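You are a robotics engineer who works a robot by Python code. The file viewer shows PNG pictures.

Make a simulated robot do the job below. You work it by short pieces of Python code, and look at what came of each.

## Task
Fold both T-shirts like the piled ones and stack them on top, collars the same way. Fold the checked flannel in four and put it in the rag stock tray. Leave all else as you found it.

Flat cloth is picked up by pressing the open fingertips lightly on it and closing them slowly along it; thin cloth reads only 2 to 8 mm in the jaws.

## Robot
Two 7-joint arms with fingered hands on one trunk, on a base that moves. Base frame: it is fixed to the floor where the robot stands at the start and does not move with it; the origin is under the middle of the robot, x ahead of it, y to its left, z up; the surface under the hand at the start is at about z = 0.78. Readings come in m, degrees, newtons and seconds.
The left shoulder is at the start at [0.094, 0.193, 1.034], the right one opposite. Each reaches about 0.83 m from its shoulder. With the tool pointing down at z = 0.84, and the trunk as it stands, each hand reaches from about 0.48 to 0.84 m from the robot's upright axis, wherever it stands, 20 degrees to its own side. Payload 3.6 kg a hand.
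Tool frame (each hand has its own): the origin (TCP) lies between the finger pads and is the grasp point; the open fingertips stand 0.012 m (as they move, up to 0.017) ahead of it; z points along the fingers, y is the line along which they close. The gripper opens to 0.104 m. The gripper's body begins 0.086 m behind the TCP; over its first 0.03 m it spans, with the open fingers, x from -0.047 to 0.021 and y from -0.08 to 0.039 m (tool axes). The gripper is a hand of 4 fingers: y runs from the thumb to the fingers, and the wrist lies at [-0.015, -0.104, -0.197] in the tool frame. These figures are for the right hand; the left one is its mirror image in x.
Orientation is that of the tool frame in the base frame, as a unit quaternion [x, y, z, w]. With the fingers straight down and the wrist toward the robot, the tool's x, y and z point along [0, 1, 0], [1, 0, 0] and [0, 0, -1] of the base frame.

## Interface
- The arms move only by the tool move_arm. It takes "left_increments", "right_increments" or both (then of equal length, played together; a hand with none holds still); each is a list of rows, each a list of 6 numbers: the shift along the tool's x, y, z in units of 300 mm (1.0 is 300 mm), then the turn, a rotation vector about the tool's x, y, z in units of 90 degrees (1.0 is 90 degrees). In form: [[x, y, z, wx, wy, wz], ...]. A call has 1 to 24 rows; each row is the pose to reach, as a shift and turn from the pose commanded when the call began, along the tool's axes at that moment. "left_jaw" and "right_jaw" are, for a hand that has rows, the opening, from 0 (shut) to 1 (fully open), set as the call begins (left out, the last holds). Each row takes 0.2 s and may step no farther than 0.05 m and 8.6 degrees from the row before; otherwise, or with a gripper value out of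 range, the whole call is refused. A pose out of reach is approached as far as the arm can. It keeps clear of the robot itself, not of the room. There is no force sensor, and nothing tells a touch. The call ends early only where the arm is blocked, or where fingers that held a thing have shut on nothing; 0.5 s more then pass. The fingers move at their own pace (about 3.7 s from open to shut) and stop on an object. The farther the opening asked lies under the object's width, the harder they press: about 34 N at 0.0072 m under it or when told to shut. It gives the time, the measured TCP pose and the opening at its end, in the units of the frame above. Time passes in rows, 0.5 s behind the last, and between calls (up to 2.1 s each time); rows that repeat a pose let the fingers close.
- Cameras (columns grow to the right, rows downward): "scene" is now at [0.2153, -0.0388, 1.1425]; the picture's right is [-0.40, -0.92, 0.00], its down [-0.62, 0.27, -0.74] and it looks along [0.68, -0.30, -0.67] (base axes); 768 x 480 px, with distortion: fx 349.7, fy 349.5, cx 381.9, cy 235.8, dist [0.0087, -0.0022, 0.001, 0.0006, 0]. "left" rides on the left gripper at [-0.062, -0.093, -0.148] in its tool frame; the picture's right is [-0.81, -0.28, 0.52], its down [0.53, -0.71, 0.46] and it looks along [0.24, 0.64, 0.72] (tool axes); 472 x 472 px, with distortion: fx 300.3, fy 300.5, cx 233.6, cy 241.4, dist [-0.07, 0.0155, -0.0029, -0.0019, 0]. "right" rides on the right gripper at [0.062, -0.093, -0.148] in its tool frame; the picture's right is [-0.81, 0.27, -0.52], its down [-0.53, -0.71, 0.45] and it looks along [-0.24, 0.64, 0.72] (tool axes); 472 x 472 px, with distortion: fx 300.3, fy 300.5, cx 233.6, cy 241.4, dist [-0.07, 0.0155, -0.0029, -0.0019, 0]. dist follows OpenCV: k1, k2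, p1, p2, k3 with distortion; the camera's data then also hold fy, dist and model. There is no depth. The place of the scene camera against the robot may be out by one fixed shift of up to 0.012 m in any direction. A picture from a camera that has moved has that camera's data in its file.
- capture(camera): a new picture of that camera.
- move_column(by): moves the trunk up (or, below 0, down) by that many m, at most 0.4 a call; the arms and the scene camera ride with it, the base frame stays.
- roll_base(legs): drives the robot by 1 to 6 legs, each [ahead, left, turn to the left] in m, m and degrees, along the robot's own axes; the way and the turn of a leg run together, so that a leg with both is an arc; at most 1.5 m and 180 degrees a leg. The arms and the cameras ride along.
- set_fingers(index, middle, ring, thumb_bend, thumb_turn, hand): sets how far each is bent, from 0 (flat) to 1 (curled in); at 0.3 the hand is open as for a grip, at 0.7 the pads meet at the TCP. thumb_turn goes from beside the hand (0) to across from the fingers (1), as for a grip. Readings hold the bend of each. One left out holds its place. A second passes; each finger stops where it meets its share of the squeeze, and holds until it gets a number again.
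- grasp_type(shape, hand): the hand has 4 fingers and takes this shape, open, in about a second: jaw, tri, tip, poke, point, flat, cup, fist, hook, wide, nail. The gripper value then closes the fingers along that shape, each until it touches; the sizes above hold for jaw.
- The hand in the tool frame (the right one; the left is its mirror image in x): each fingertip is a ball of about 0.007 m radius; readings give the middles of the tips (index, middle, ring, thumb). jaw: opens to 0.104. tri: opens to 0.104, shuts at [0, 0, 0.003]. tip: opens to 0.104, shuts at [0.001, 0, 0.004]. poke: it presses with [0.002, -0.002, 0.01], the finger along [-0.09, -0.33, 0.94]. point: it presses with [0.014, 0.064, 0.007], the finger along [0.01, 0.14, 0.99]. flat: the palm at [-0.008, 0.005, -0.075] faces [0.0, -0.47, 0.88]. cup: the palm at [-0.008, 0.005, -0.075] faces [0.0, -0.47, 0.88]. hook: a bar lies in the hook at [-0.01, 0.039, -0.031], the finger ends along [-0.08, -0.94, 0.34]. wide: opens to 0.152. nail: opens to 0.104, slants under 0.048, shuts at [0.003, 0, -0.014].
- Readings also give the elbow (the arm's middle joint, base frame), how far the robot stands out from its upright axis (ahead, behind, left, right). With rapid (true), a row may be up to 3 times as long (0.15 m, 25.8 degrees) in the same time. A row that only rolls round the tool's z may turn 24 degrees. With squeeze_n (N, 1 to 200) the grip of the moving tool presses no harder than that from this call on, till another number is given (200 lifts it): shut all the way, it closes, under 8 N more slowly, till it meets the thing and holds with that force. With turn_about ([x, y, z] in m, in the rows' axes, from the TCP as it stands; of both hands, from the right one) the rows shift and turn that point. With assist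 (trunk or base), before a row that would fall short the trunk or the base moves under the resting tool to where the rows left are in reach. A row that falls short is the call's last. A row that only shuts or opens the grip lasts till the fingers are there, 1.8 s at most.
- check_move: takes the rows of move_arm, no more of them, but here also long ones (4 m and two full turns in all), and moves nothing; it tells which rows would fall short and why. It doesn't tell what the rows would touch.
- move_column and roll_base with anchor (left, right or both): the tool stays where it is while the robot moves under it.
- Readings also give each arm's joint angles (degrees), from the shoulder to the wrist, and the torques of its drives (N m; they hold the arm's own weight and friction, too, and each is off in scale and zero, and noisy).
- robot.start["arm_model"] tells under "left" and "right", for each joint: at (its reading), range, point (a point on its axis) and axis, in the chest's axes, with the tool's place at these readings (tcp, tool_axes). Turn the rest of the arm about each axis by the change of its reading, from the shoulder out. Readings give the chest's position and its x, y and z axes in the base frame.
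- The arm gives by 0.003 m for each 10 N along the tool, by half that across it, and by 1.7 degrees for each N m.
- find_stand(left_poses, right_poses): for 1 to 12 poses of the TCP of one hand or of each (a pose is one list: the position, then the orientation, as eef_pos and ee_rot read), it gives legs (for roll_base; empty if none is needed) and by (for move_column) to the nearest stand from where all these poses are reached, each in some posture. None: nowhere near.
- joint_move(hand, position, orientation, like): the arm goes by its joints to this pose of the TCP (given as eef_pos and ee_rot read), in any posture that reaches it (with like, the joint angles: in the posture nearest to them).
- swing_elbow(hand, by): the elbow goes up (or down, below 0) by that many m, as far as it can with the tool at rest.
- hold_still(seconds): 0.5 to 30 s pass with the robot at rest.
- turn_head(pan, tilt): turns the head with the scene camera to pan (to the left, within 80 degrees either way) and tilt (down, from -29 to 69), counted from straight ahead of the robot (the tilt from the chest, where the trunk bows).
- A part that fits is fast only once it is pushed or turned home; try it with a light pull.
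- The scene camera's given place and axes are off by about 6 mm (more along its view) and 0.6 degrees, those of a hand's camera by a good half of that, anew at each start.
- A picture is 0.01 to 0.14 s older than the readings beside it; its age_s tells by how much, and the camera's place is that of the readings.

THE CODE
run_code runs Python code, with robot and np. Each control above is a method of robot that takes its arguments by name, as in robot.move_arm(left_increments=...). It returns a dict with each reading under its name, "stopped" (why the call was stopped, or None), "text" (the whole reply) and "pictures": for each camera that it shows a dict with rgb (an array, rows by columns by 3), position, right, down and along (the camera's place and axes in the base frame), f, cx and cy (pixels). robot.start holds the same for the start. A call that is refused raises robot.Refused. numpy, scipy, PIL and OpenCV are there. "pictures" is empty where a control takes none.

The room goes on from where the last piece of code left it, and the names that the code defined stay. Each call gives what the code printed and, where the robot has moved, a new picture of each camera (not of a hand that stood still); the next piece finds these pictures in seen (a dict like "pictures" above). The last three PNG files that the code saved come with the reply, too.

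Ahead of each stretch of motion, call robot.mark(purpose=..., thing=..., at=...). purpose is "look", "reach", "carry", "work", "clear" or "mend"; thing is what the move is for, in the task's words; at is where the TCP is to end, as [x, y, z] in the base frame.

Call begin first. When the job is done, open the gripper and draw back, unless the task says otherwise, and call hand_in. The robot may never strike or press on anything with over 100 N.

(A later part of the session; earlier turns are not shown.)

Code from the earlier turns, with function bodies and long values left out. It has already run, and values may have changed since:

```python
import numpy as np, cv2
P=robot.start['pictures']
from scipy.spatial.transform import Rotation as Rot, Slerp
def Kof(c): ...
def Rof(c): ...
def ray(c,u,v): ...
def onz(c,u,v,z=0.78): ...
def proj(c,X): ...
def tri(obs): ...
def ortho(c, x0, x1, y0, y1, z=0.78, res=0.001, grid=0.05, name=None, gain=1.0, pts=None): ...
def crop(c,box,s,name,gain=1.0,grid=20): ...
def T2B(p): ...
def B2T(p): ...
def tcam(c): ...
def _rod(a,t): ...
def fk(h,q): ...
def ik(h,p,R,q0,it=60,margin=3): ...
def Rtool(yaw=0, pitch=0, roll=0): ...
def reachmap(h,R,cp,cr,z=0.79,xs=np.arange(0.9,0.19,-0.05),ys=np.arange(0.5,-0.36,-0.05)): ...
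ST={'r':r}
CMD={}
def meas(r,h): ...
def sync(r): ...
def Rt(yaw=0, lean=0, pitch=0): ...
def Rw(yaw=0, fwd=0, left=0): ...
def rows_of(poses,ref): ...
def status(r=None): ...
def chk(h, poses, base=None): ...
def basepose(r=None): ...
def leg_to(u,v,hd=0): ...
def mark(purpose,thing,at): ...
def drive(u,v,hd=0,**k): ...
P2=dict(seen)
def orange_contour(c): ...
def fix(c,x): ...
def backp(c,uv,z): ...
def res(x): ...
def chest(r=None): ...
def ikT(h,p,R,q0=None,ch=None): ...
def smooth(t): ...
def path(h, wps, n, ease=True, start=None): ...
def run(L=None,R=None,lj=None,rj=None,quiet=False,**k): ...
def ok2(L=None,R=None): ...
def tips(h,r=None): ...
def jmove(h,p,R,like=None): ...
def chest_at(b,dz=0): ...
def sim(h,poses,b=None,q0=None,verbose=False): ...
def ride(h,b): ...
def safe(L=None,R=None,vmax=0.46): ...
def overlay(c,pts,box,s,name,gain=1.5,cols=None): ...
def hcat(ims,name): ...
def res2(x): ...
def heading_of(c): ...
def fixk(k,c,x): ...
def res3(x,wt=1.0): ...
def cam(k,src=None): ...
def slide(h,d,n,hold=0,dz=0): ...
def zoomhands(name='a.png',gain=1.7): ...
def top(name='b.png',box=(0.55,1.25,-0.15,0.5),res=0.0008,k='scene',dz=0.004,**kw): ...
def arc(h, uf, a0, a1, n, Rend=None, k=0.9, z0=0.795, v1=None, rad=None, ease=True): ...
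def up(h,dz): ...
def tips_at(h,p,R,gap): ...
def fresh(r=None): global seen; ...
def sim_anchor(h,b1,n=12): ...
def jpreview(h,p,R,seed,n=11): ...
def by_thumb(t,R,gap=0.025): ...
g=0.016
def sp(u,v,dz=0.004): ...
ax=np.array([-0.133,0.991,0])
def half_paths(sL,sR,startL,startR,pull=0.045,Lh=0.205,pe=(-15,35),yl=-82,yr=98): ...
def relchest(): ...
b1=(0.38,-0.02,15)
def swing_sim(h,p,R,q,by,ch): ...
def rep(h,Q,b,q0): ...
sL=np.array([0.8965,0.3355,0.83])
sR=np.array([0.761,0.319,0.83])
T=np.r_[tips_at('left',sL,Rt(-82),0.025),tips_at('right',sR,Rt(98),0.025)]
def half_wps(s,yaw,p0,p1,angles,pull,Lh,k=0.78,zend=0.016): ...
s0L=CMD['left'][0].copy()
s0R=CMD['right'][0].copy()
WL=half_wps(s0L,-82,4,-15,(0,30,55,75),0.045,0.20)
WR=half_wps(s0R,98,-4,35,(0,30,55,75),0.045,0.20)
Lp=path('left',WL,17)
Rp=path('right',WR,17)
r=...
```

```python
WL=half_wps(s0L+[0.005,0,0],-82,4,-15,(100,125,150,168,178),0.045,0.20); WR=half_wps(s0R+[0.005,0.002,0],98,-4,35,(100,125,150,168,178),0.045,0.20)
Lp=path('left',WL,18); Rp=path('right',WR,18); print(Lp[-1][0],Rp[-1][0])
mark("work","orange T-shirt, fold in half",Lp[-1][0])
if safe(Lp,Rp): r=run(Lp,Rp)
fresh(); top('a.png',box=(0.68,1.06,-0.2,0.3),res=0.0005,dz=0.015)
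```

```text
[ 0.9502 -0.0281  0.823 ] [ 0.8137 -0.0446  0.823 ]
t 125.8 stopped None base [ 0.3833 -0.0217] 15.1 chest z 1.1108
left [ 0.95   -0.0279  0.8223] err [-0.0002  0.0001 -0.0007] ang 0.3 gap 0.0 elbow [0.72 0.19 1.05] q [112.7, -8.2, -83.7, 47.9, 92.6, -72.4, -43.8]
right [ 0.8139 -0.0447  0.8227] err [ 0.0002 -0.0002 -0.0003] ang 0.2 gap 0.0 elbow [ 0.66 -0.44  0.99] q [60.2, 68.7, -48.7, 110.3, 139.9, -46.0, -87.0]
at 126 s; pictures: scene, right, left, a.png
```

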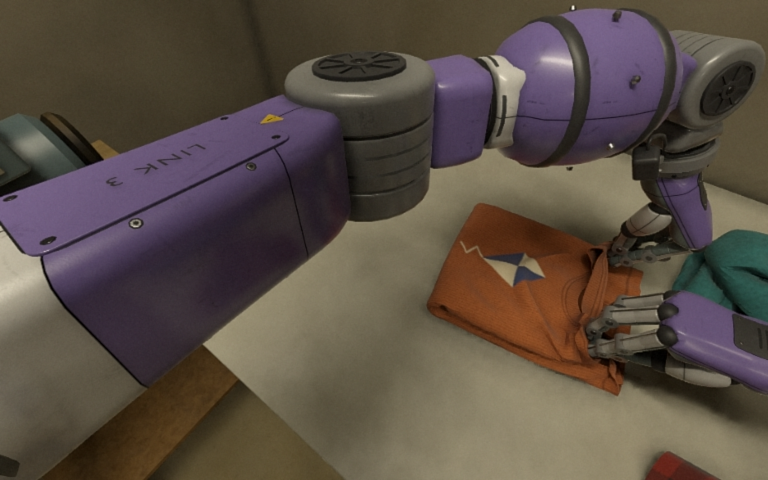

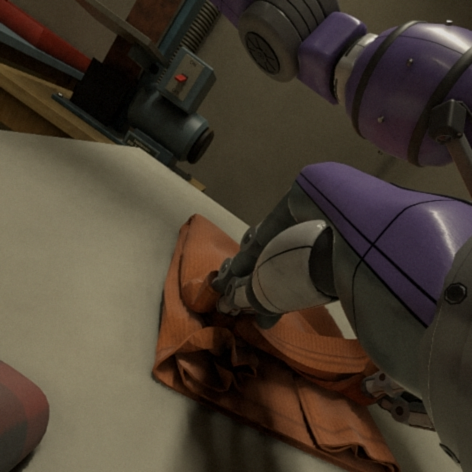

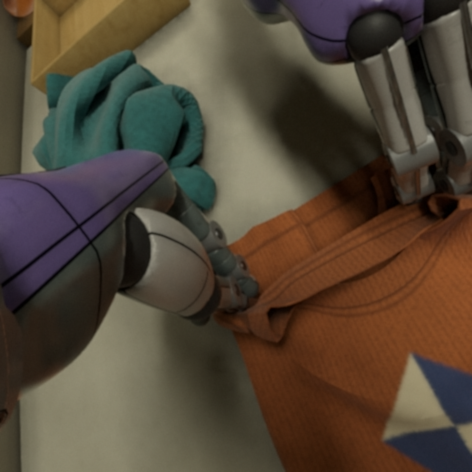

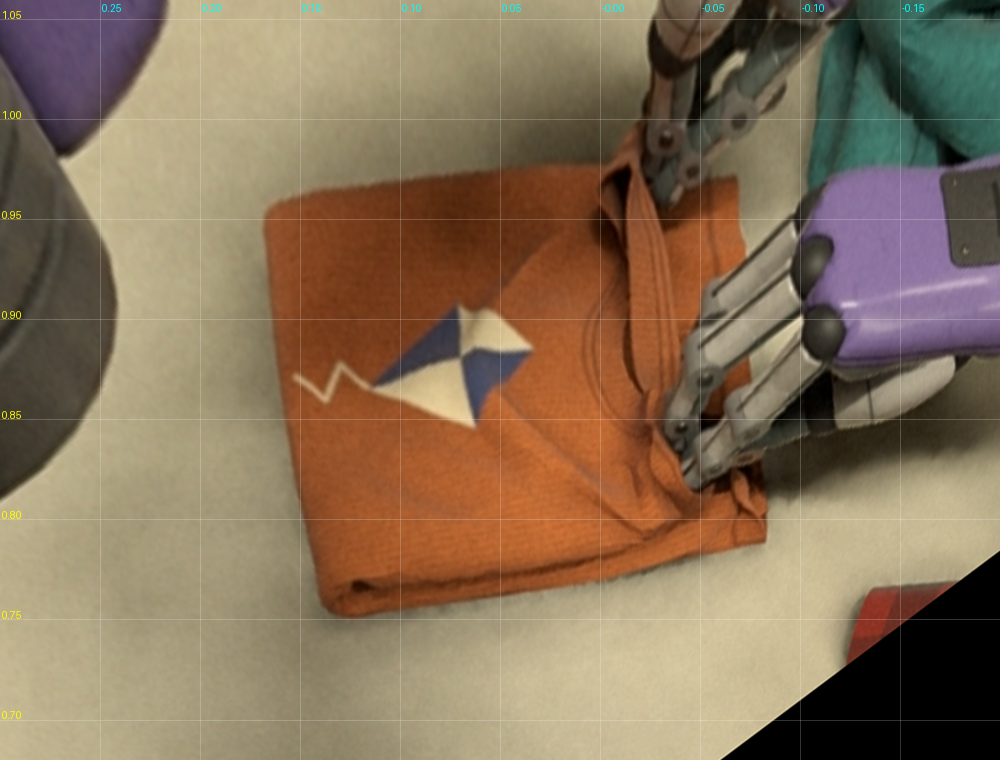

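```python
def by_fing(t,R,gap=0.016): return (np.asarray(t,float)-R@np.array([0,(gap/2+0.007),0.004]),R)
pL0=CMD['left'][0]; pR0=CMD['right'][0]
def at(p,d,z): q=p-ax*d; return [q[0],q[1],z]
Lp=path('left',[(at(pL0,0.005,0.821),Rt(-82,0,-12)),by_thumb(at(pL0,0.005,0.813),Rt(-82,0,0),g),by_thumb(at(pL0,0.03,0.809),Rt(-82,0,8),g),by_thumb(at(pL0,0.052,0.808),Rt(-82,0,8),g),(at(pL0,0.06,0.87),Rt(-75,0,5))],15)
Rp=path('right',[(at(pR0,0.005,0.821),Rt(98,0,30)),by_fing(at(pR0,0.005,0.814),Rt(98,0,12)),by_fing(at(pR0,0.03,0.810),Rt(98,0,0)),by_fing(at(pR0,0.055,0.809),Rt(98,0,-3)),(at(pR0,0.075,0.87),Rt(92,0,0))],15)
mark("clear","orange T-shirt, let go of the shoulders",Lp[-1][0])
if safe(Lp,Rp): r=run(Lp,Rp,0.14,0.14)
RS=seen['right']
fresh(); top('a.png',box=(0.68,1.06,-0.2,0.3),res=0.0005,dz=0.015); crop(RS,(40,0,240,190),6,'b.png',2.2)
```

```text
t 129.5 stopped None base [ 0.3833 -0.0217] 15.1 chest z 1.1119
left [ 0.9585 -0.0871  0.8689] err [ 0.0003  0.0004 -0.0011] ang 0.2 gap 0.0174 elbow [0.72 0.22 1.06] q [114.6, -3.1, -85.1, 57.5, 104.4, -54.7, -37.1]
right [ 0.8245 -0.1189  0.8702] err [ 0.0008 -0.0001  0.0002] ang 0.2 gap 0.0148 elbow [ 0.67 -0.45  1.06] q [86.7, 76.9, -56.8, 123.2, 104.5, -62.2, -38.3]
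at 129 s; pictures: scene, right, left, a.png, b.png
```

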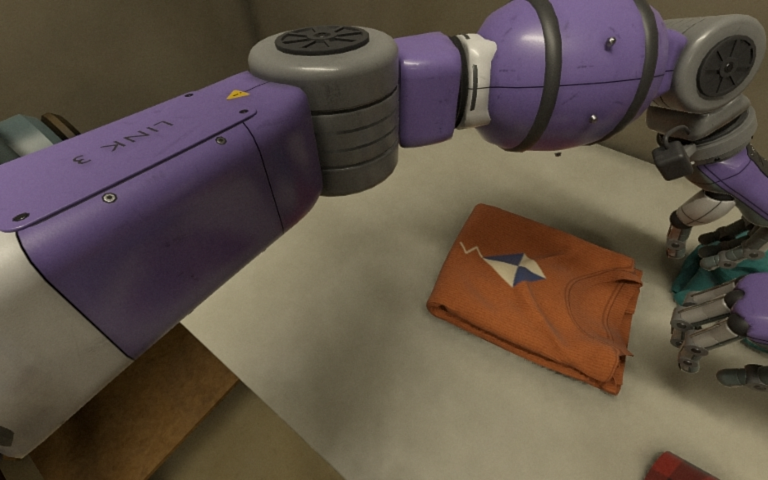

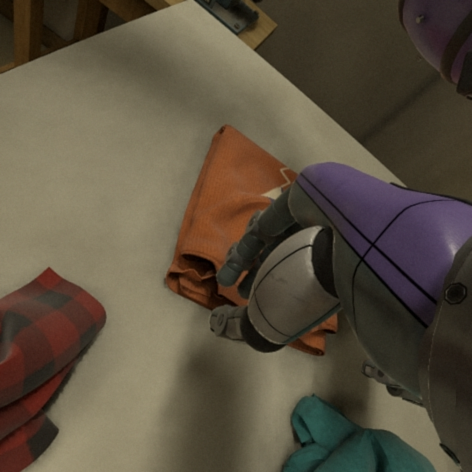

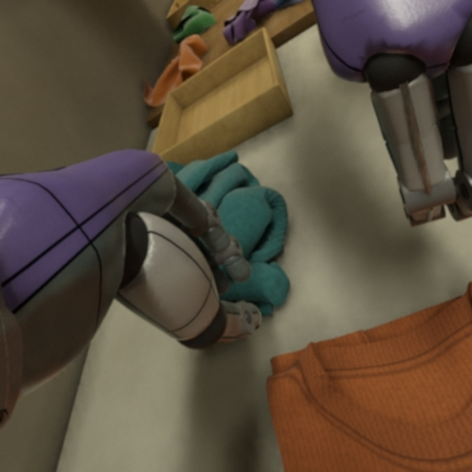

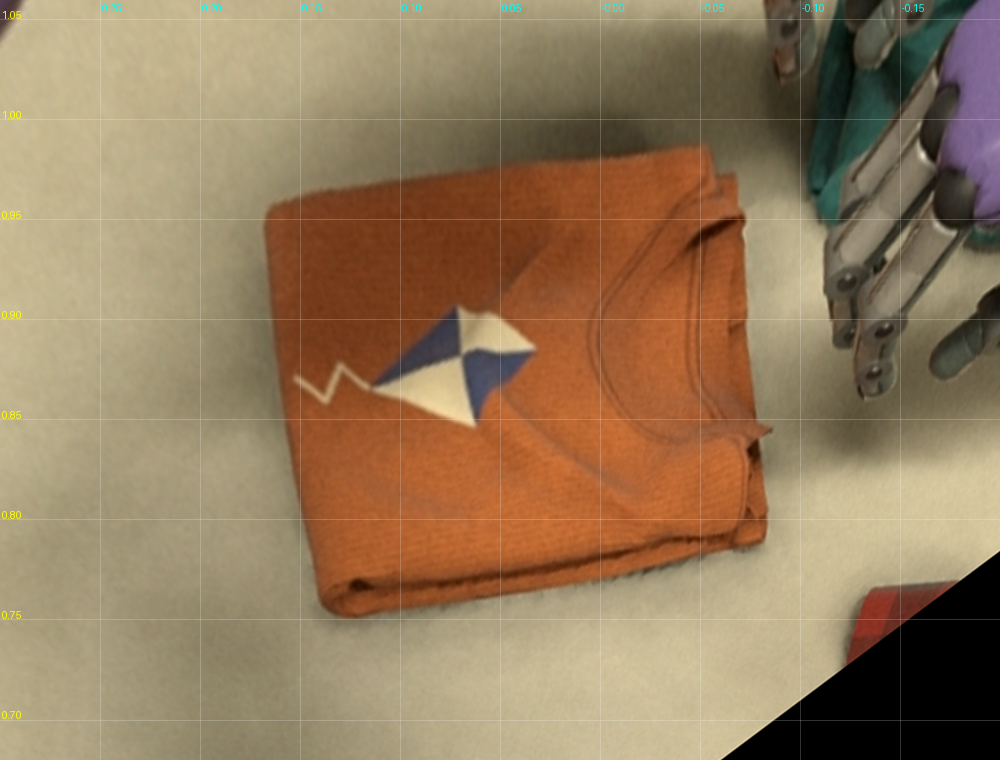

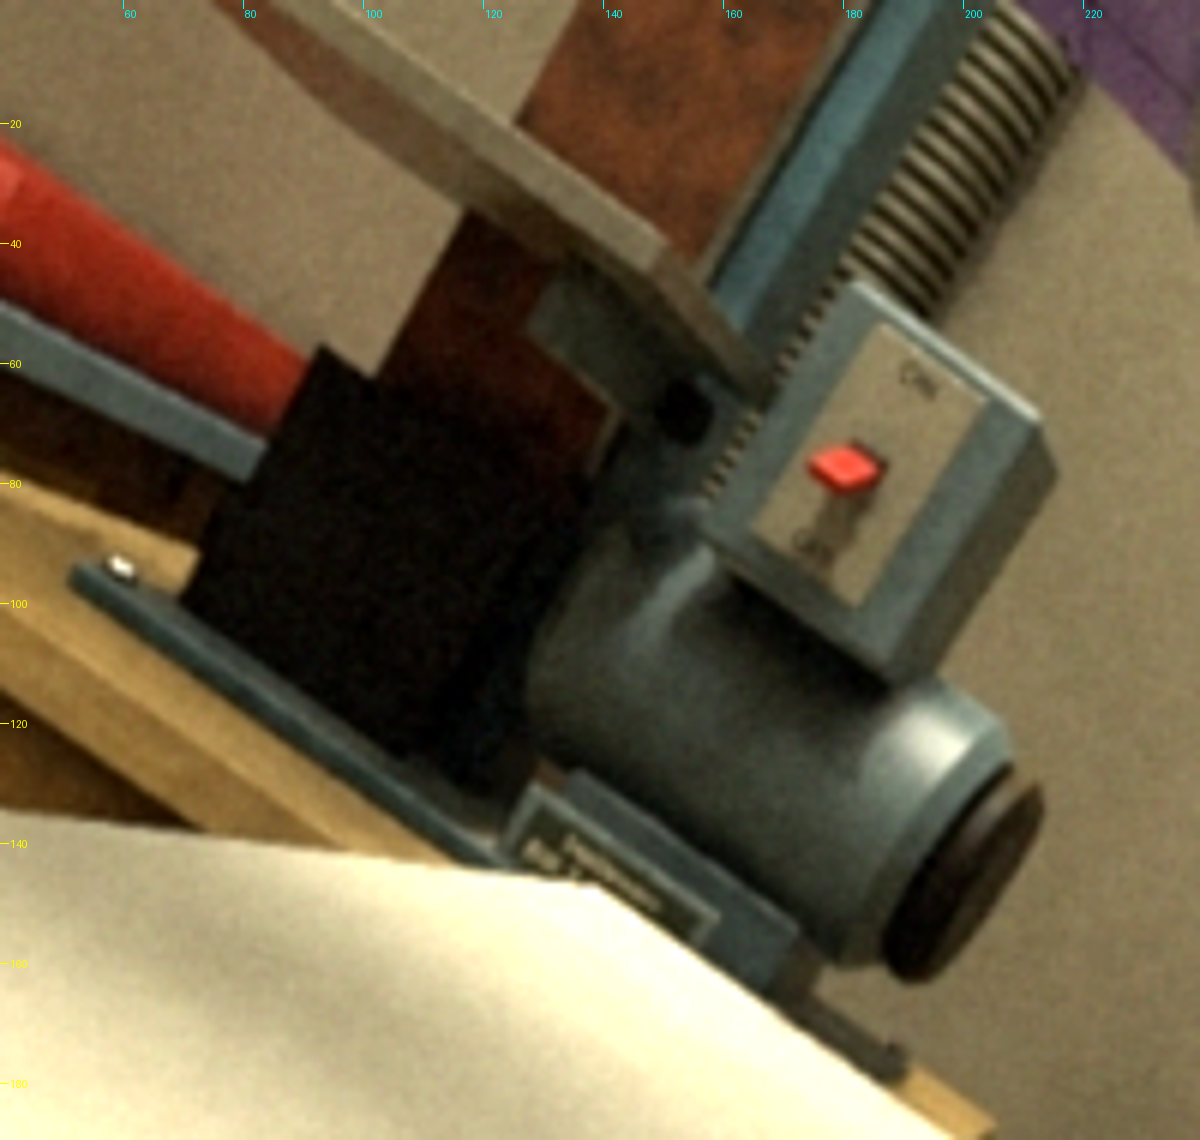

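```python
cs,cl,cr=cam('scene'),cam('left'),cam('right')
print('fold near',tri([(cs,428,305),(cr,224,125)]))
print('collar near',tri([(cs,624,358),(cr,186,255)]),'hem near',tri([(cs,617,394),(cr,165,284)]))
print('far shoulder',tri([(cs,632,259),(cl,268,378)]))
def testpair(b,pl,yl,pr,yr):
    o=[]
    for h,p,y in (('left',pl,yl),('right',pr,yr)):
        p=np.array(p); Q=path(h,[(p+[0,0,0.06],Rt(y)),(p,Rt(y))],20,start=ride(h,b)); print(b,y,end=' '); rep(h,Q,b,ST['r'][h+'_joint angles'])
bc=tuple(basepose())
for b in (bc,(0.36,0.0,0),(0.33,0.02,-15),(0.36,0.08,-25)):
    testpair(b,[0.925,0.14,0.80],-100,[0.78,0.122,0.80],-50)
crop(seen['right'],(140,110,350,370),4,'a.png',1.9)
```

```text
fold near (array([0.7571, 0.1361, 0.803 ]), [0.002, 0.002])
collar near (array([ 0.8046, -0.0713,  0.8236]), [0.0112, 0.0112]) hem near (array([ 0.7978, -0.0874,  0.7809]), [0.0007, 0.0007])
far shoulder (array([ 0.9696, -0.0496,  0.8102]), [0.0019, 0.0019])
(np.float64(0.3832756349554825), np.float64(-0.02171722011381087), np.float64(15.1)) -100 l err 0.000 elbow maxv [0.68 0.34 1.06] minz [0.68 0.33 1.03] q4 56..67 q6 -82..-54 q2 0..20 end [108.  18. -82.  56. 113. -78. -82.]
(np.float64(0.3832756349554825), np.float64(-0.02171722011381087), np.float64(15.1)) -50 r err 0.002 elbow maxv [ 0.8  -0.06  1.09] minz [ 0.79 -0.27  0.97] q4 98..141 q6 -112..-57 q2 -3..77 end [ 122.   -3. -109.   99.   79. -108.  167.]
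(0.36, 0.0, 0) -100 l err 0.000 elbow maxv [0.7  0.37 1.06] minz [0.7  0.36 1.03] q4 62..78 q6 -77..-54 q2 0..39 end [106.  38. -81.  69. 114. -73. -77.]
(0.36, 0.0, 0) -50 r err 0.000 elbow maxv [ 0.74 -0.08  1.08] minz [ 0.72 -0.25  0.97] q4 86..138 q6 -112..-58 q2 -15..76 end [ 119.  -15. -106.   87.   71. -108.  153.]
(0.33, 0.02, -15) -100 l err 0.000 elbow maxv [0.7  0.38 1.06] minz [0.7  0.37 1.04] q4 64..88 q6 -75..-54 q2 1..58 end [104.  57. -80.  75. 118. -70. -76.]
(0.33, 0.02, -15) -50 r err 0.028 elbow maxv [ 0.65 -0.13  1.01] minz [ 0.64 -0.25  0.97] q4 81..136 q6 -112..-59 q2 -20..75 end [ 104.  -20.  -94.   81.   45. -112.  131.]
(0.36, 0.08, -25) -100 l err 0.000 elbow maxv [0.74 0.43 1.08] minz [0.75 0.43 1.06] q4 65..100 q6 -66..-53 q2 2..73 end [103.  71. -84.  93. 117. -58. -66.]
(0.36, 0.08, -25) -50 r err 0.025 elbow maxv [ 0.65 -0.12  1.01] minz [ 0.61 -0.24  0.96] q4 90..139 q6 -112..-59 q2 -20..75 end [ 104.  -20.  -97.   91.   45. -112.  131.]
at 129 s; pictures: a.png
```

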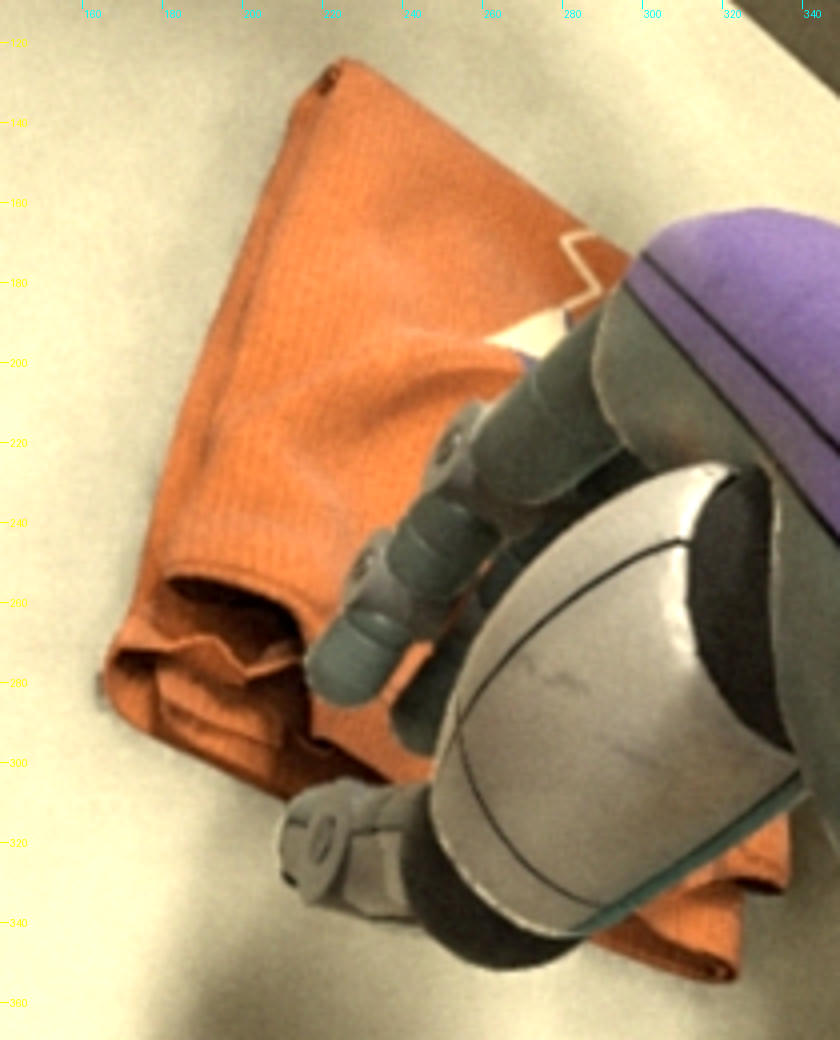

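```python
def RB(x,y,z,b=None):
    b=basepose() if b is None else b; a=np.radians(b[2]); return np.array([b[0]+x*np.cos(a)-y*np.sin(a),b[1]+x*np.sin(a)+y*np.cos(a),z])
c0=np.array([0.867,0.034,0.7945]); c1=RB(0.625,0.0,0.7945); print(c1)
Q1=path('left',[(c0+[0.01,-0.01,0.075],Rt(-80)),(c0+[0,0,0.045],Rt(-82,0,-1.5)),(c0,Rt(-82,0,-1.5))],16)
Q2=path('left',[(c1,Rt(15,0,-1.5))],18,start=Q1[-1])
gl=RB(0.525,0.07,0.80); gr=RB(0.525,-0.07,0.80)
Q3=path('left',[(c1+[0,0,0.06],Rt(15)),(gl+[0,0,0.05],Rt(-5)),(gl,Rt(-5))],12,start=Q2[-1])
rep('left',Q1+Q2+Q3,None,None)
Q4=path('right',[(gr+[-0.03,-0.05,0.08],Rt(45)),(gr+[0,0,0.04],Rt(35)),(gr,Rt(35))],12)
rep('right',Q4,None,None)
print(ok2([Q3[-1]],[Q4[-1]]), ok2(L=Q1), ok2(L=Q2))
```

```text
[0.9867 0.1411 0.7945]
l err 0.000 elbow maxv [0.6  0.44 1.07] minz [0.67 0.34 1.03] q4 60..117 q6 -73..-44 q2 -1..44 end [111.  43. -96. 115.  43. -61.  65.]
r err 0.000 elbow maxv [ 0.78 -0.3   0.98] minz [ 0.77 -0.31  0.97] q4 114..129 q6 -77..-58 q2 40..76 end [ 89.  40. -69. 114.  39. -73.  50.]
True True True
at 129 s; pictures: scene
```

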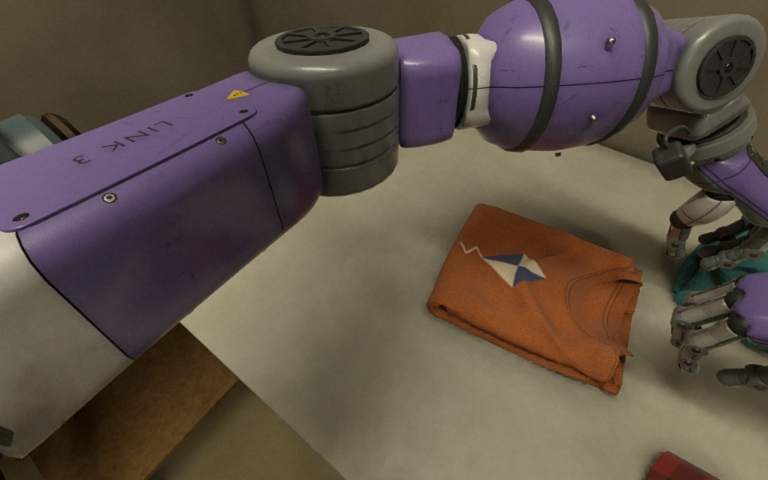

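```python
r=robot.turn_head(pan=0,tilt=55); ST['r']=r
mark("reach","folded orange T-shirt",c0)
Q1=path('left',[(c0+[0.01,-0.01,0.075],Rt(-80)),(c0+[0,0,0.045],Rt(-82,0,-1.5)),(c0,Rt(-82,0,-1.5))],17)
r=run(Q1,lj=0.85); print(tips('left'))
```

```text
t 134.6 stopped None base [ 0.3833 -0.0217] 15.1 chest z 1.1113
left [0.8676 0.0342 0.797 ] err [0.0006 0.0002 0.0025] ang 0.5 gap 0.0864 elbow [0.67 0.35 1.03] q [109.5, 21.8, -90.8, 88.6, 98.4, -53.5, -36.8]
right [ 0.8238 -0.1189  0.87  ] err [0.0001 0.     0.    ] ang 0.2 gap 0.0148 elbow [ 0.67 -0.45  1.06] q [86.8, 76.9, -56.8, 123.2, 104.6, -62.3, -38.3]
[[ 0.8695 -0.0169  0.7911]
 [ 0.8856 -0.0144  0.7922]
 [ 0.9028 -0.0118  0.7953]
 [ 0.8605  0.0853  0.7952]]
at 135 s; pictures: scene, left
```

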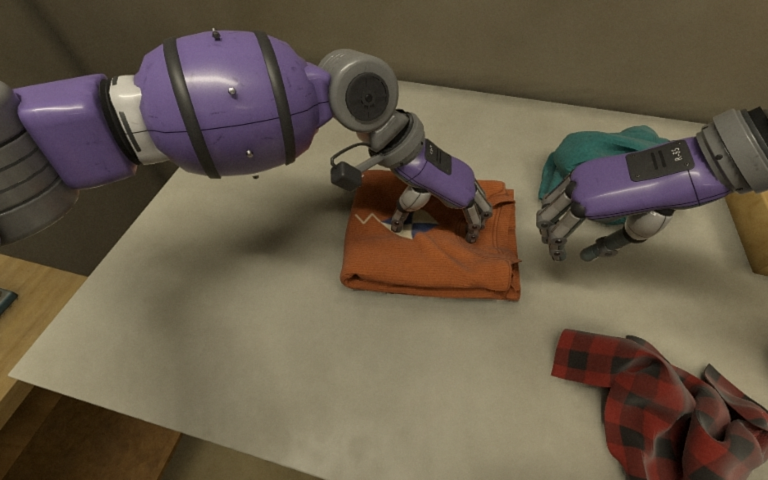

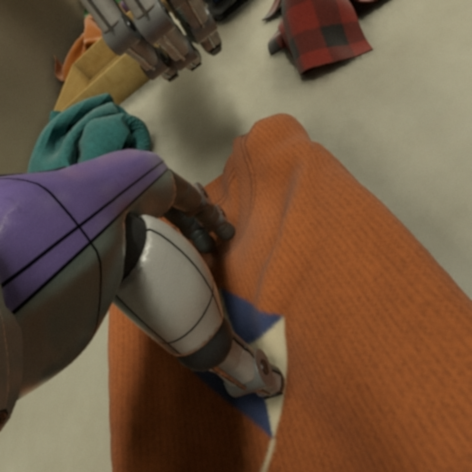

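```python
Q2=path('left',[(c1,Rt(15,0,-1.5))],20)
Q4=path('right',[([0.87,-0.10,0.885],Rt(45))],20)
mark("carry","folded orange T-shirt, turn its collar away",c1)
if safe(Q2,Q4): r=run(Q2,Q4)
fresh(); top('a.png',box=(0.78,1.18,-0.1,0.4),res=0.0005,dz=0.015)
```

```text
t 139.1 stopped None base [ 0.3833 -0.0217] 15.1 chest z 1.1112
left [0.9866 0.1405 0.7969] err [-0.0001 -0.0006  0.0024] ang 0.5 gap 0.0722 elbow [0.68 0.33 1.04] q [111.4, 18.6, -92.9, 82.6, 45.9, -69.0, 73.6]
right [ 0.8697 -0.1003  0.8853] err [-0.0003 -0.0003  0.0003] ang 0.2 gap 0.0148 elbow [ 0.68 -0.44  1.06] q [90.8, 74.1, -58.7, 132.0, 67.6, -62.5, 28.0]
at 139 s; pictures: scene, right, left, a.png
```

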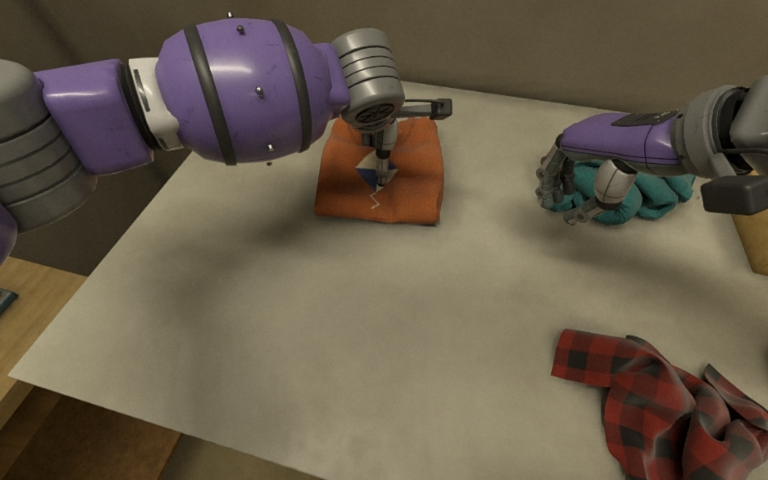

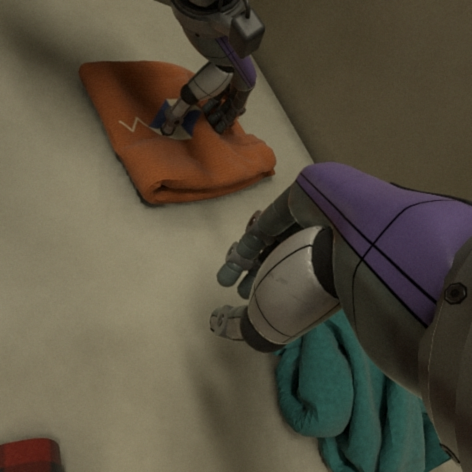

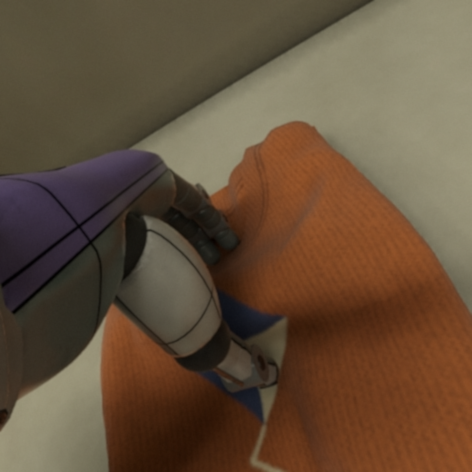

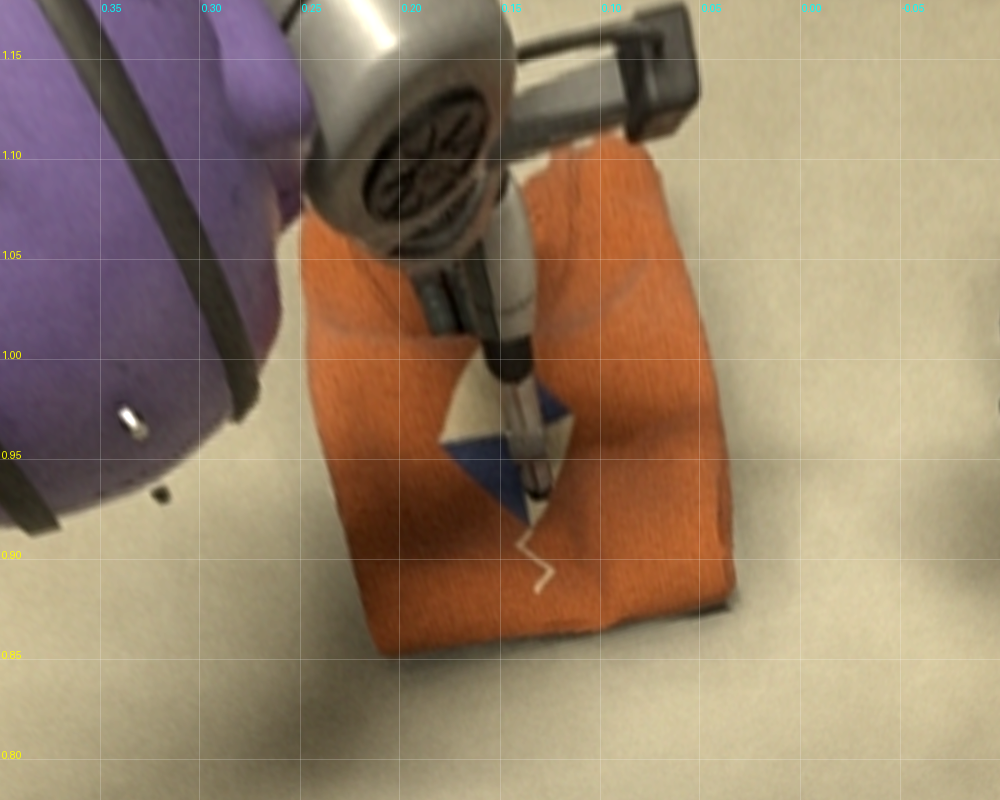

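```python
cE=np.array([0.865,0.1215,0]); eE=np.array([-0.146,0.989,0]); nE=np.array([0.989,0.146,0])
gl=cE+0.062*eE+0.0145*nE+[0,0,0.7955]; gr=cE-0.062*eE+0.0145*nE+[0,0,0.7955]
RL=Rt(8.4-22,0,12); RR=Rt(8.4+22,0,12)
Lp=path('left',[(c1+[0,0,0.045],Rt(12)),(gl+[0.03,-0.005,0.055],Rt(-8,0,8)),(gl+[0,0,0.035],RL),(gl,RL)],16)
Rp=path('right',[(gr+[0,-0.06,0.075],Rt(36,0,6)),(gr+[0,0,0.035],RR),(gr,RR)],16)
mark("reach","folded orange T-shirt, folded edge",gl)
if safe(Lp,Rp):
    r=run(Lp[:4],Rp[:4],quiet=True) if False else None
    r=run(Lp,Rp,0.345,0.345)
print(tips('left'),tips('right'))
fresh(); zoomhands('b.png')
```

```text
!! left short by [ 0.0388 -0.0079  0.0541] stopped in row 10 (left hand): the held thing left the tool; the commanded pose is now the measured one
!! right short by [ 0.0005 -0.0266  0.0615] stopped in row 10 (left hand): the held thing left the tool; the commanded pose is now the measured one
t 141.8 stopped stopped in row 10 (left hand): the held thing left the tool; the commanded pose is now the measured one base [ 0.3833 -0.0217] 15.0 chest z 1.1113
left [0.9091 0.177  0.8496] err [0. 0. 0.] ang 0.0 gap 0.036 elbow [0.6  0.43 1.06] q [113.9, 42.5, -92.4, 113.5, 42.2, -59.6, 63.1]
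right [0.8889 0.0357 0.857 ] err [0. 0. 0.] ang 0.0 gap 0.036 elbow [ 0.76 -0.33  0.98] q [89.3, 45.6, -65.7, 128.1, 33.7, -77.1, 56.5]
[[0.9339 0.168  0.8485]
 [0.9348 0.1851 0.8494]
 [0.9362 0.2012 0.8527]
 [0.8839 0.1807 0.8434]] [[0.9073 0.0544 0.8572]
 [0.9157 0.0417 0.8568]
 [0.9252 0.0262 0.8596]
 [0.8676 0.0213 0.8501]]
at 142 s; pictures: scene, right, left, b.png
```

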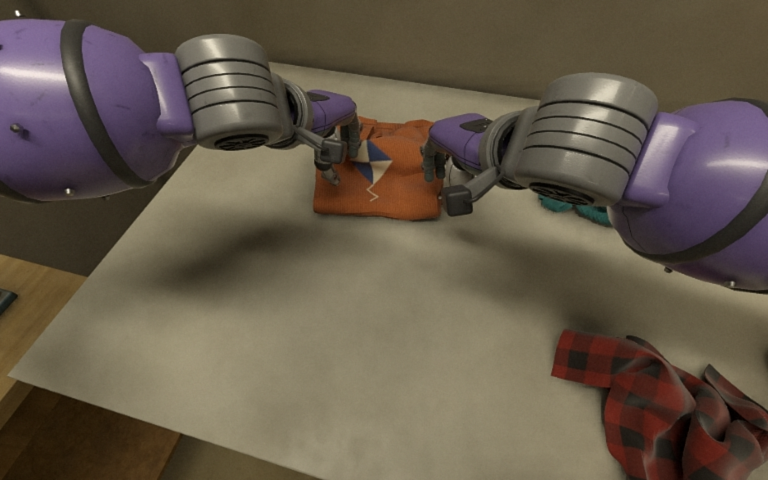

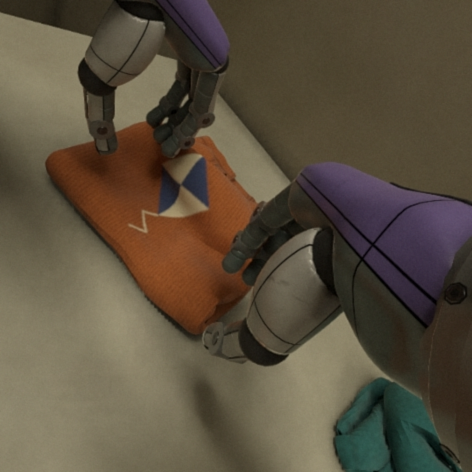

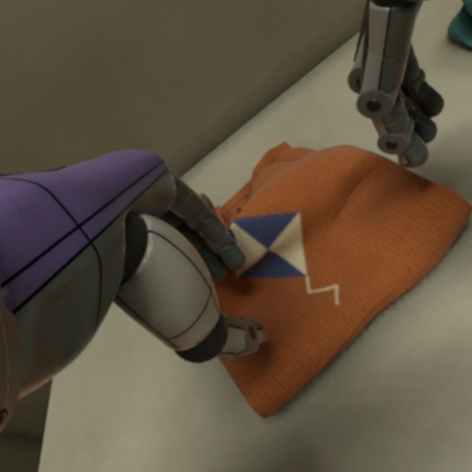

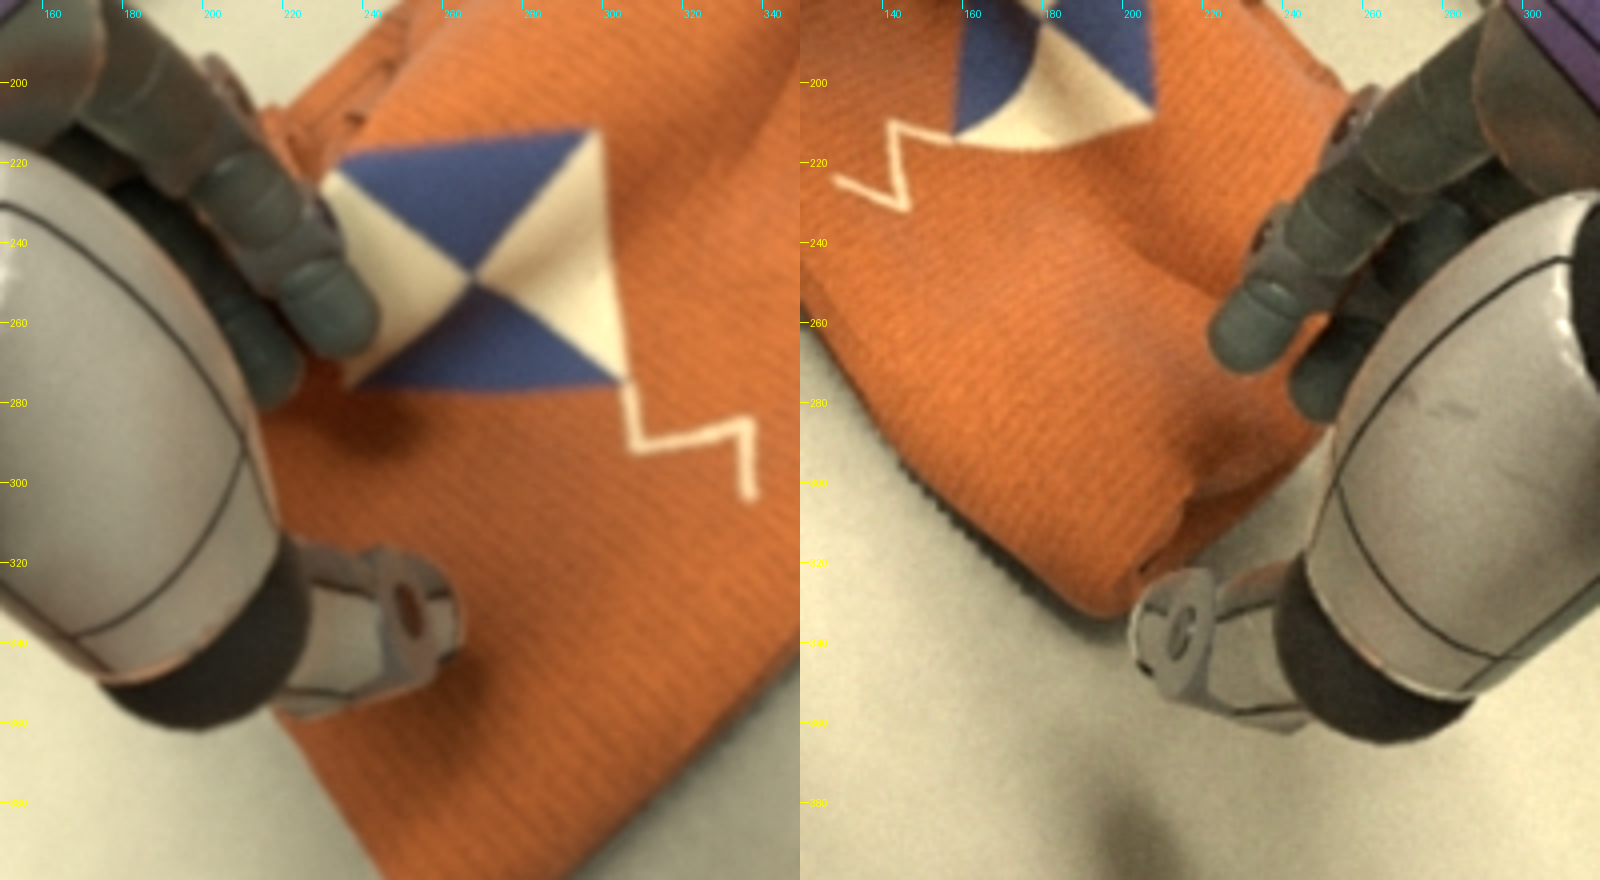

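```python
T=np.r_[tips_at('left',gl,RL,0.036),tips_at('right',gr,RR,0.036)]
hcat([top(None,(0.82,1.14,0.0,0.28),0.00055,k,pts=T,grid=0.02,dz=0.011) for k in ('scene','left','right')],'a.png')
```

```text
at 142 s; pictures: a.png
```

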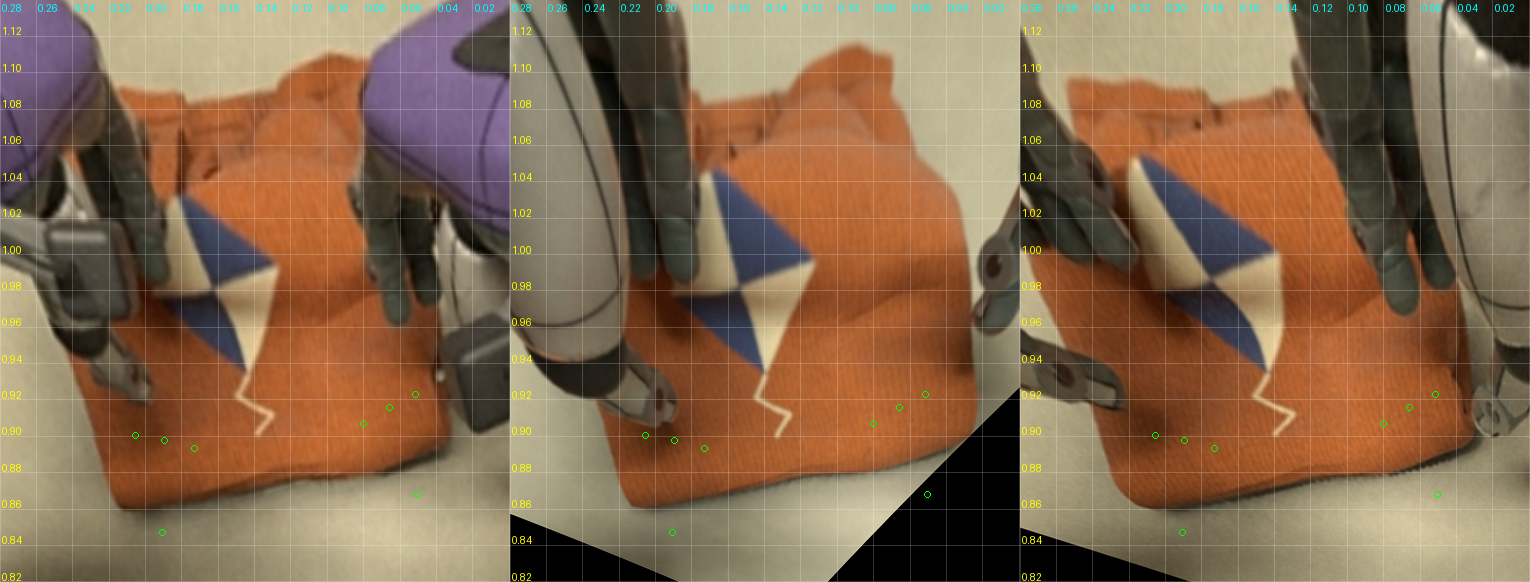

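```python
cE=np.array([0.876,0.125,0]); aE=np.radians(10.7); eE=np.array([-np.sin(aE),np.cos(aE),0]); nE=np.array([np.cos(aE),np.sin(aE),0])
gl=cE+0.061*eE+0.0135*nE+[0,0,0.7955]; gr=cE-0.061*eE+0.0125*nE+[0,0,0.7955]
RL=Rt(10.7-22,0,12); RR=Rt(10.7+22,0,12)
Lp=path('left',[(gl+[-0.002,0,0.03],RL),(gl,RL)],8); Rp=path('right',[(gr+[-0.002,0,0.03],RR),(gr,RR)],8)
mark("reach","folded orange T-shirt, folded edge",gl)
if safe(Lp,Rp):
    r=run(Lp,Rp); print(tips('left'),tips('right'))
    def slide_h(h,d,n,hold,dz):
        p,R=CMD[h]; y=R[:,1].copy(); y[2]=0; y/=np.linalg.norm(y)
        return [(p+(y*d+np.array([0,0,dz]))*min(1,(i+1)/n),R) for i in range(n+hold)]
    r=run(slide_h('left',0.011,5,2,0.002),slide_h('right',0.011,5,2,0.002),0,0)
fresh(); zoomhands('b.png')
```

```text
t 143.9 stopped None base [ 0.3833 -0.0217] 15.1 chest z 1.1114
left [0.8773 0.1871 0.7975] err [-0.0006 -0.0003  0.002 ] ang 0.3 gap 0.0374 elbow [0.56 0.45 1.03] q [103.7, 49.4, -93.5, 118.5, 26.8, -50.4, 64.5]
right [0.8992 0.0678 0.7972] err [-0.0004  0.0004  0.0017] ang 0.1 gap 0.0365 elbow [ 0.75 -0.31  0.94] q [81.9, 39.7, -69.6, 120.5, 18.9, -70.5, 59.3]
[[0.9012 0.1759 0.7985]
 [0.9036 0.1928 0.7994]
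 [0.9062 0.2088 0.8026]
 [0.8532 0.1929 0.7892]] [[0.9178 0.0862 0.799 ]
 [0.9261 0.0734 0.7986]
 [0.9352 0.0576 0.8014]
 [0.8796 0.0537 0.7904]]
t 145.8 stopped None base [ 0.3834 -0.0217] 15.1 chest z 1.1111
left [0.8891 0.1849 0.7993] err [ 0.0004 -0.0004  0.0018] ang 0.3 gap 0.0 elbow [0.57 0.45 1.03] q [105.6, 47.8, -94.8, 116.3, 27.7, -49.6, 64.8]
right [0.9087 0.074  0.7994] err [-0.0001  0.0007  0.0019] ang 0.2 gap 0.0 elbow [ 0.76 -0.3   0.94] q [83.9, 38.8, -70.5, 118.4, 19.9, -69.6, 59.3]
at 146 s; pictures: scene, right, left, b.png
```

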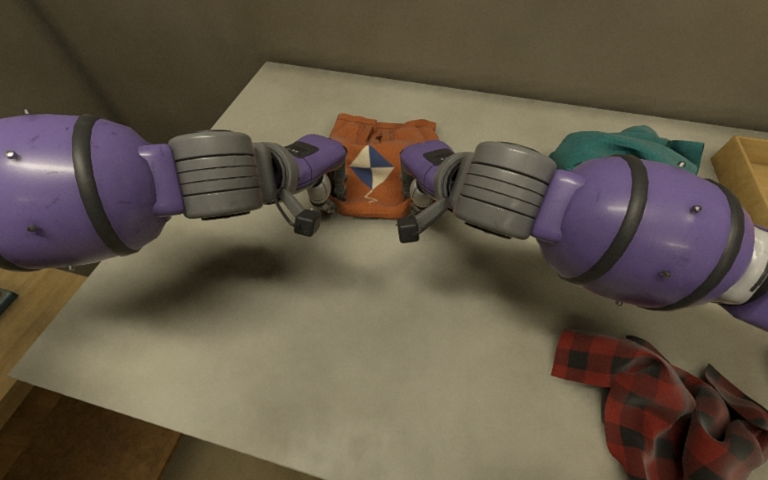

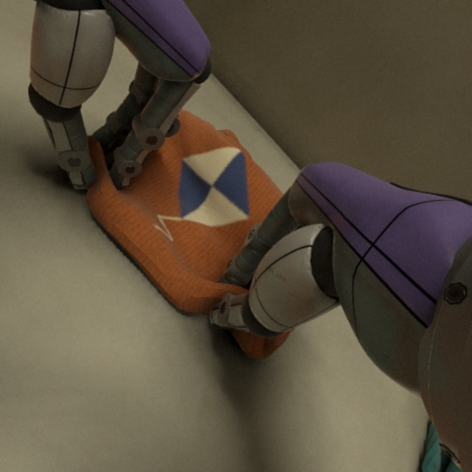

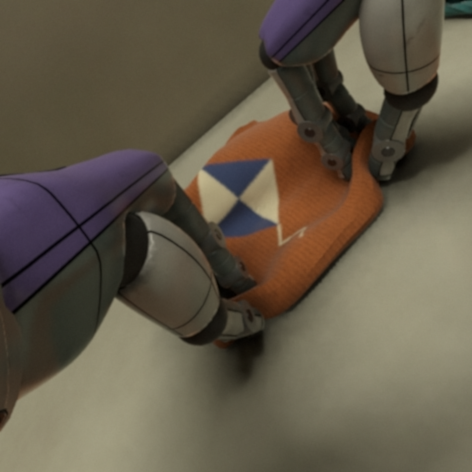

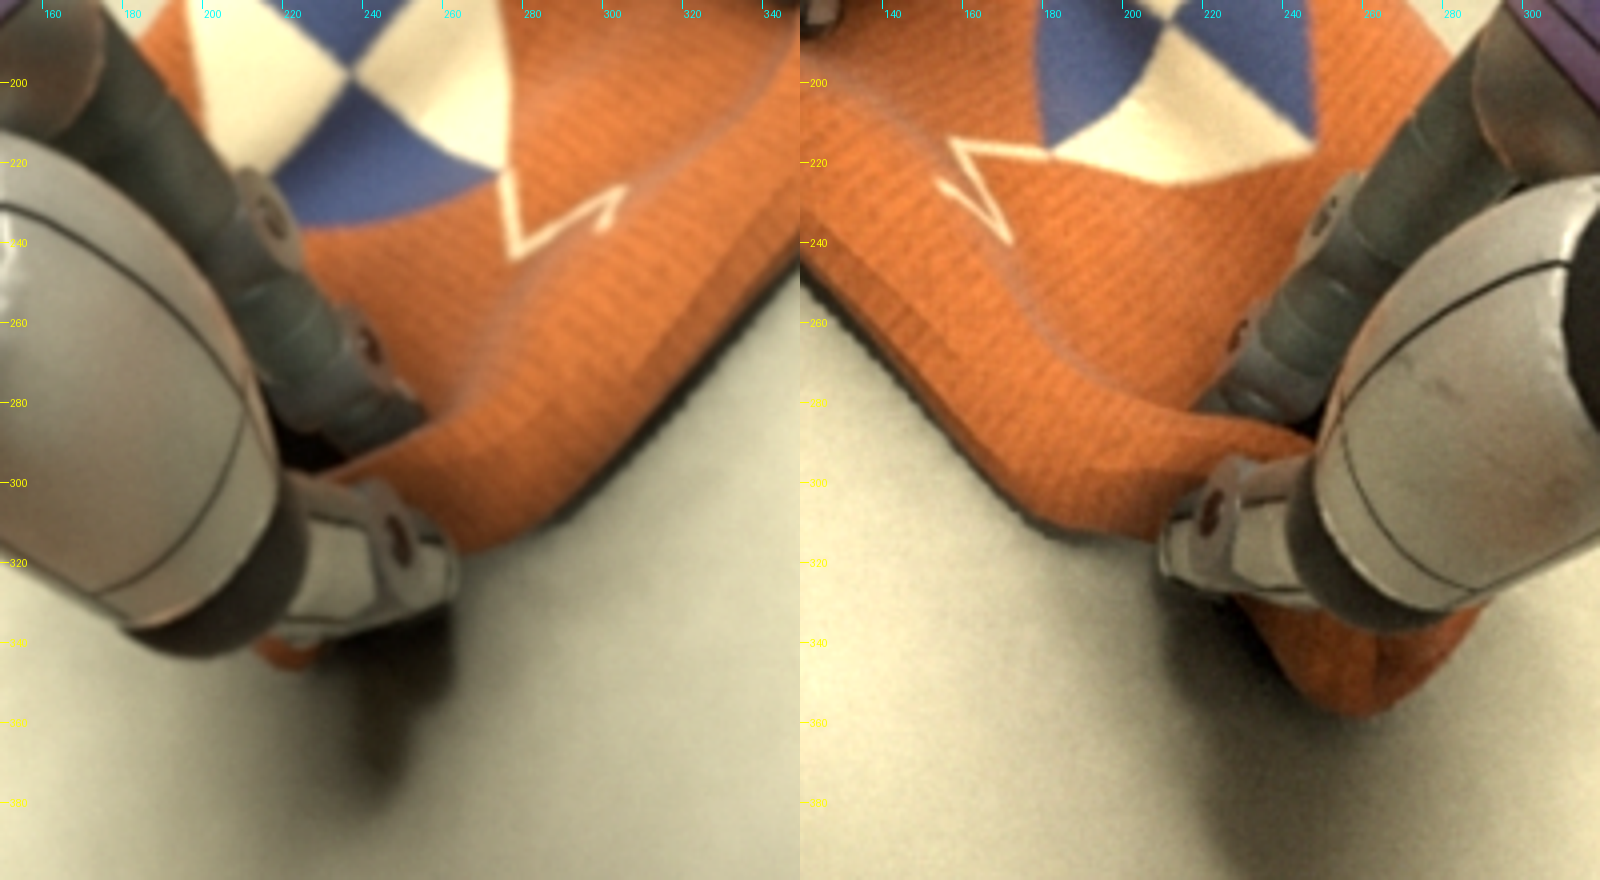

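```python
def pairpose(c,hd,half,pitch,toe=22,base_pitch=12):
    a=np.radians(hd); e=np.array([-np.sin(a),np.cos(a),0]); T_=Rot.from_rotvec(-e*np.radians(pitch)).as_matrix()
    return (np.array(c)+half*e,T_@Rt(hd-toe,0,base_pitch)),(np.array(c)-half*e,T_@Rt(hd+toe,0,base_pitch))
cm=(CMD['left'][0]+CMD['right'][0])/2; hw=np.linalg.norm(CMD['left'][0]-CMD['right'][0])/2; print(cm,hw)
W=[pairpose(cm+nE*0.005+[0,0,0.05],11,hw+0.002,0),pairpose(cm+nE*0.05+[0,0,0.17],12,hw+0.005,5),pairpose(RB(0.63,0,1.10),15,hw+0.005,12)]
Lp=path('left',[w[0] for w in W],16); Rp=path('right',[w[1] for w in W],16)
mark("carry","folded orange T-shirt",Lp[-1][0])
if safe(Lp,Rp): r=run(Lp,Rp)
c0s=cam('scene',P); c0r=cam('right',P); c2r=cam('right',P2)
print('blue near right',tri([(c0s,669.5,177),(c0r,346,441)]))
print('blue far right',tri([(c0s,588,122),(c2r,326,376)]),'neck r',tri([(c0s,561,123.5),(c2r,297,353)]))
hcat([ortho(c,0.52,0.92,-0.68,-0.32,z=0.815,res=0.0007,gain=1.5,grid=0.05) for c in (c0s,c0r,c2r)],'a.png')
```

```text
[0.8988 0.1293 0.7975] 0.056881525064957236
t 149.8 stopped None base [ 0.3833 -0.0217] 15.1 chest z 1.113
left [0.9755 0.2026 1.1003] err [-0.0001  0.0004  0.0003] ang 0.1 gap 0.0 elbow [0.6  0.42 1.17] q [135.9, 40.4, -81.8, 103.4, 58.9, -62.6, 47.6]
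right [1.0072 0.0834 1.1005] err [-0.0005  0.0008  0.0005] ang 0.2 gap 0.0 elbow [ 0.81 -0.26  1.09] q [115.9, 32.7, -54.4, 102.7, 49.2, -77.9, 35.8]
blue near right (array([ 0.6076, -0.5876,  0.8074]), [0.0001, 0.0001])
blue far right (array([ 0.8203, -0.5839,  0.8104]), [0.0012, 0.0012]) neck r (array([ 0.8316, -0.525 ,  0.8084]), [0.0032, 0.0032])
at 150 s; pictures: scene, right, left, a.png
```

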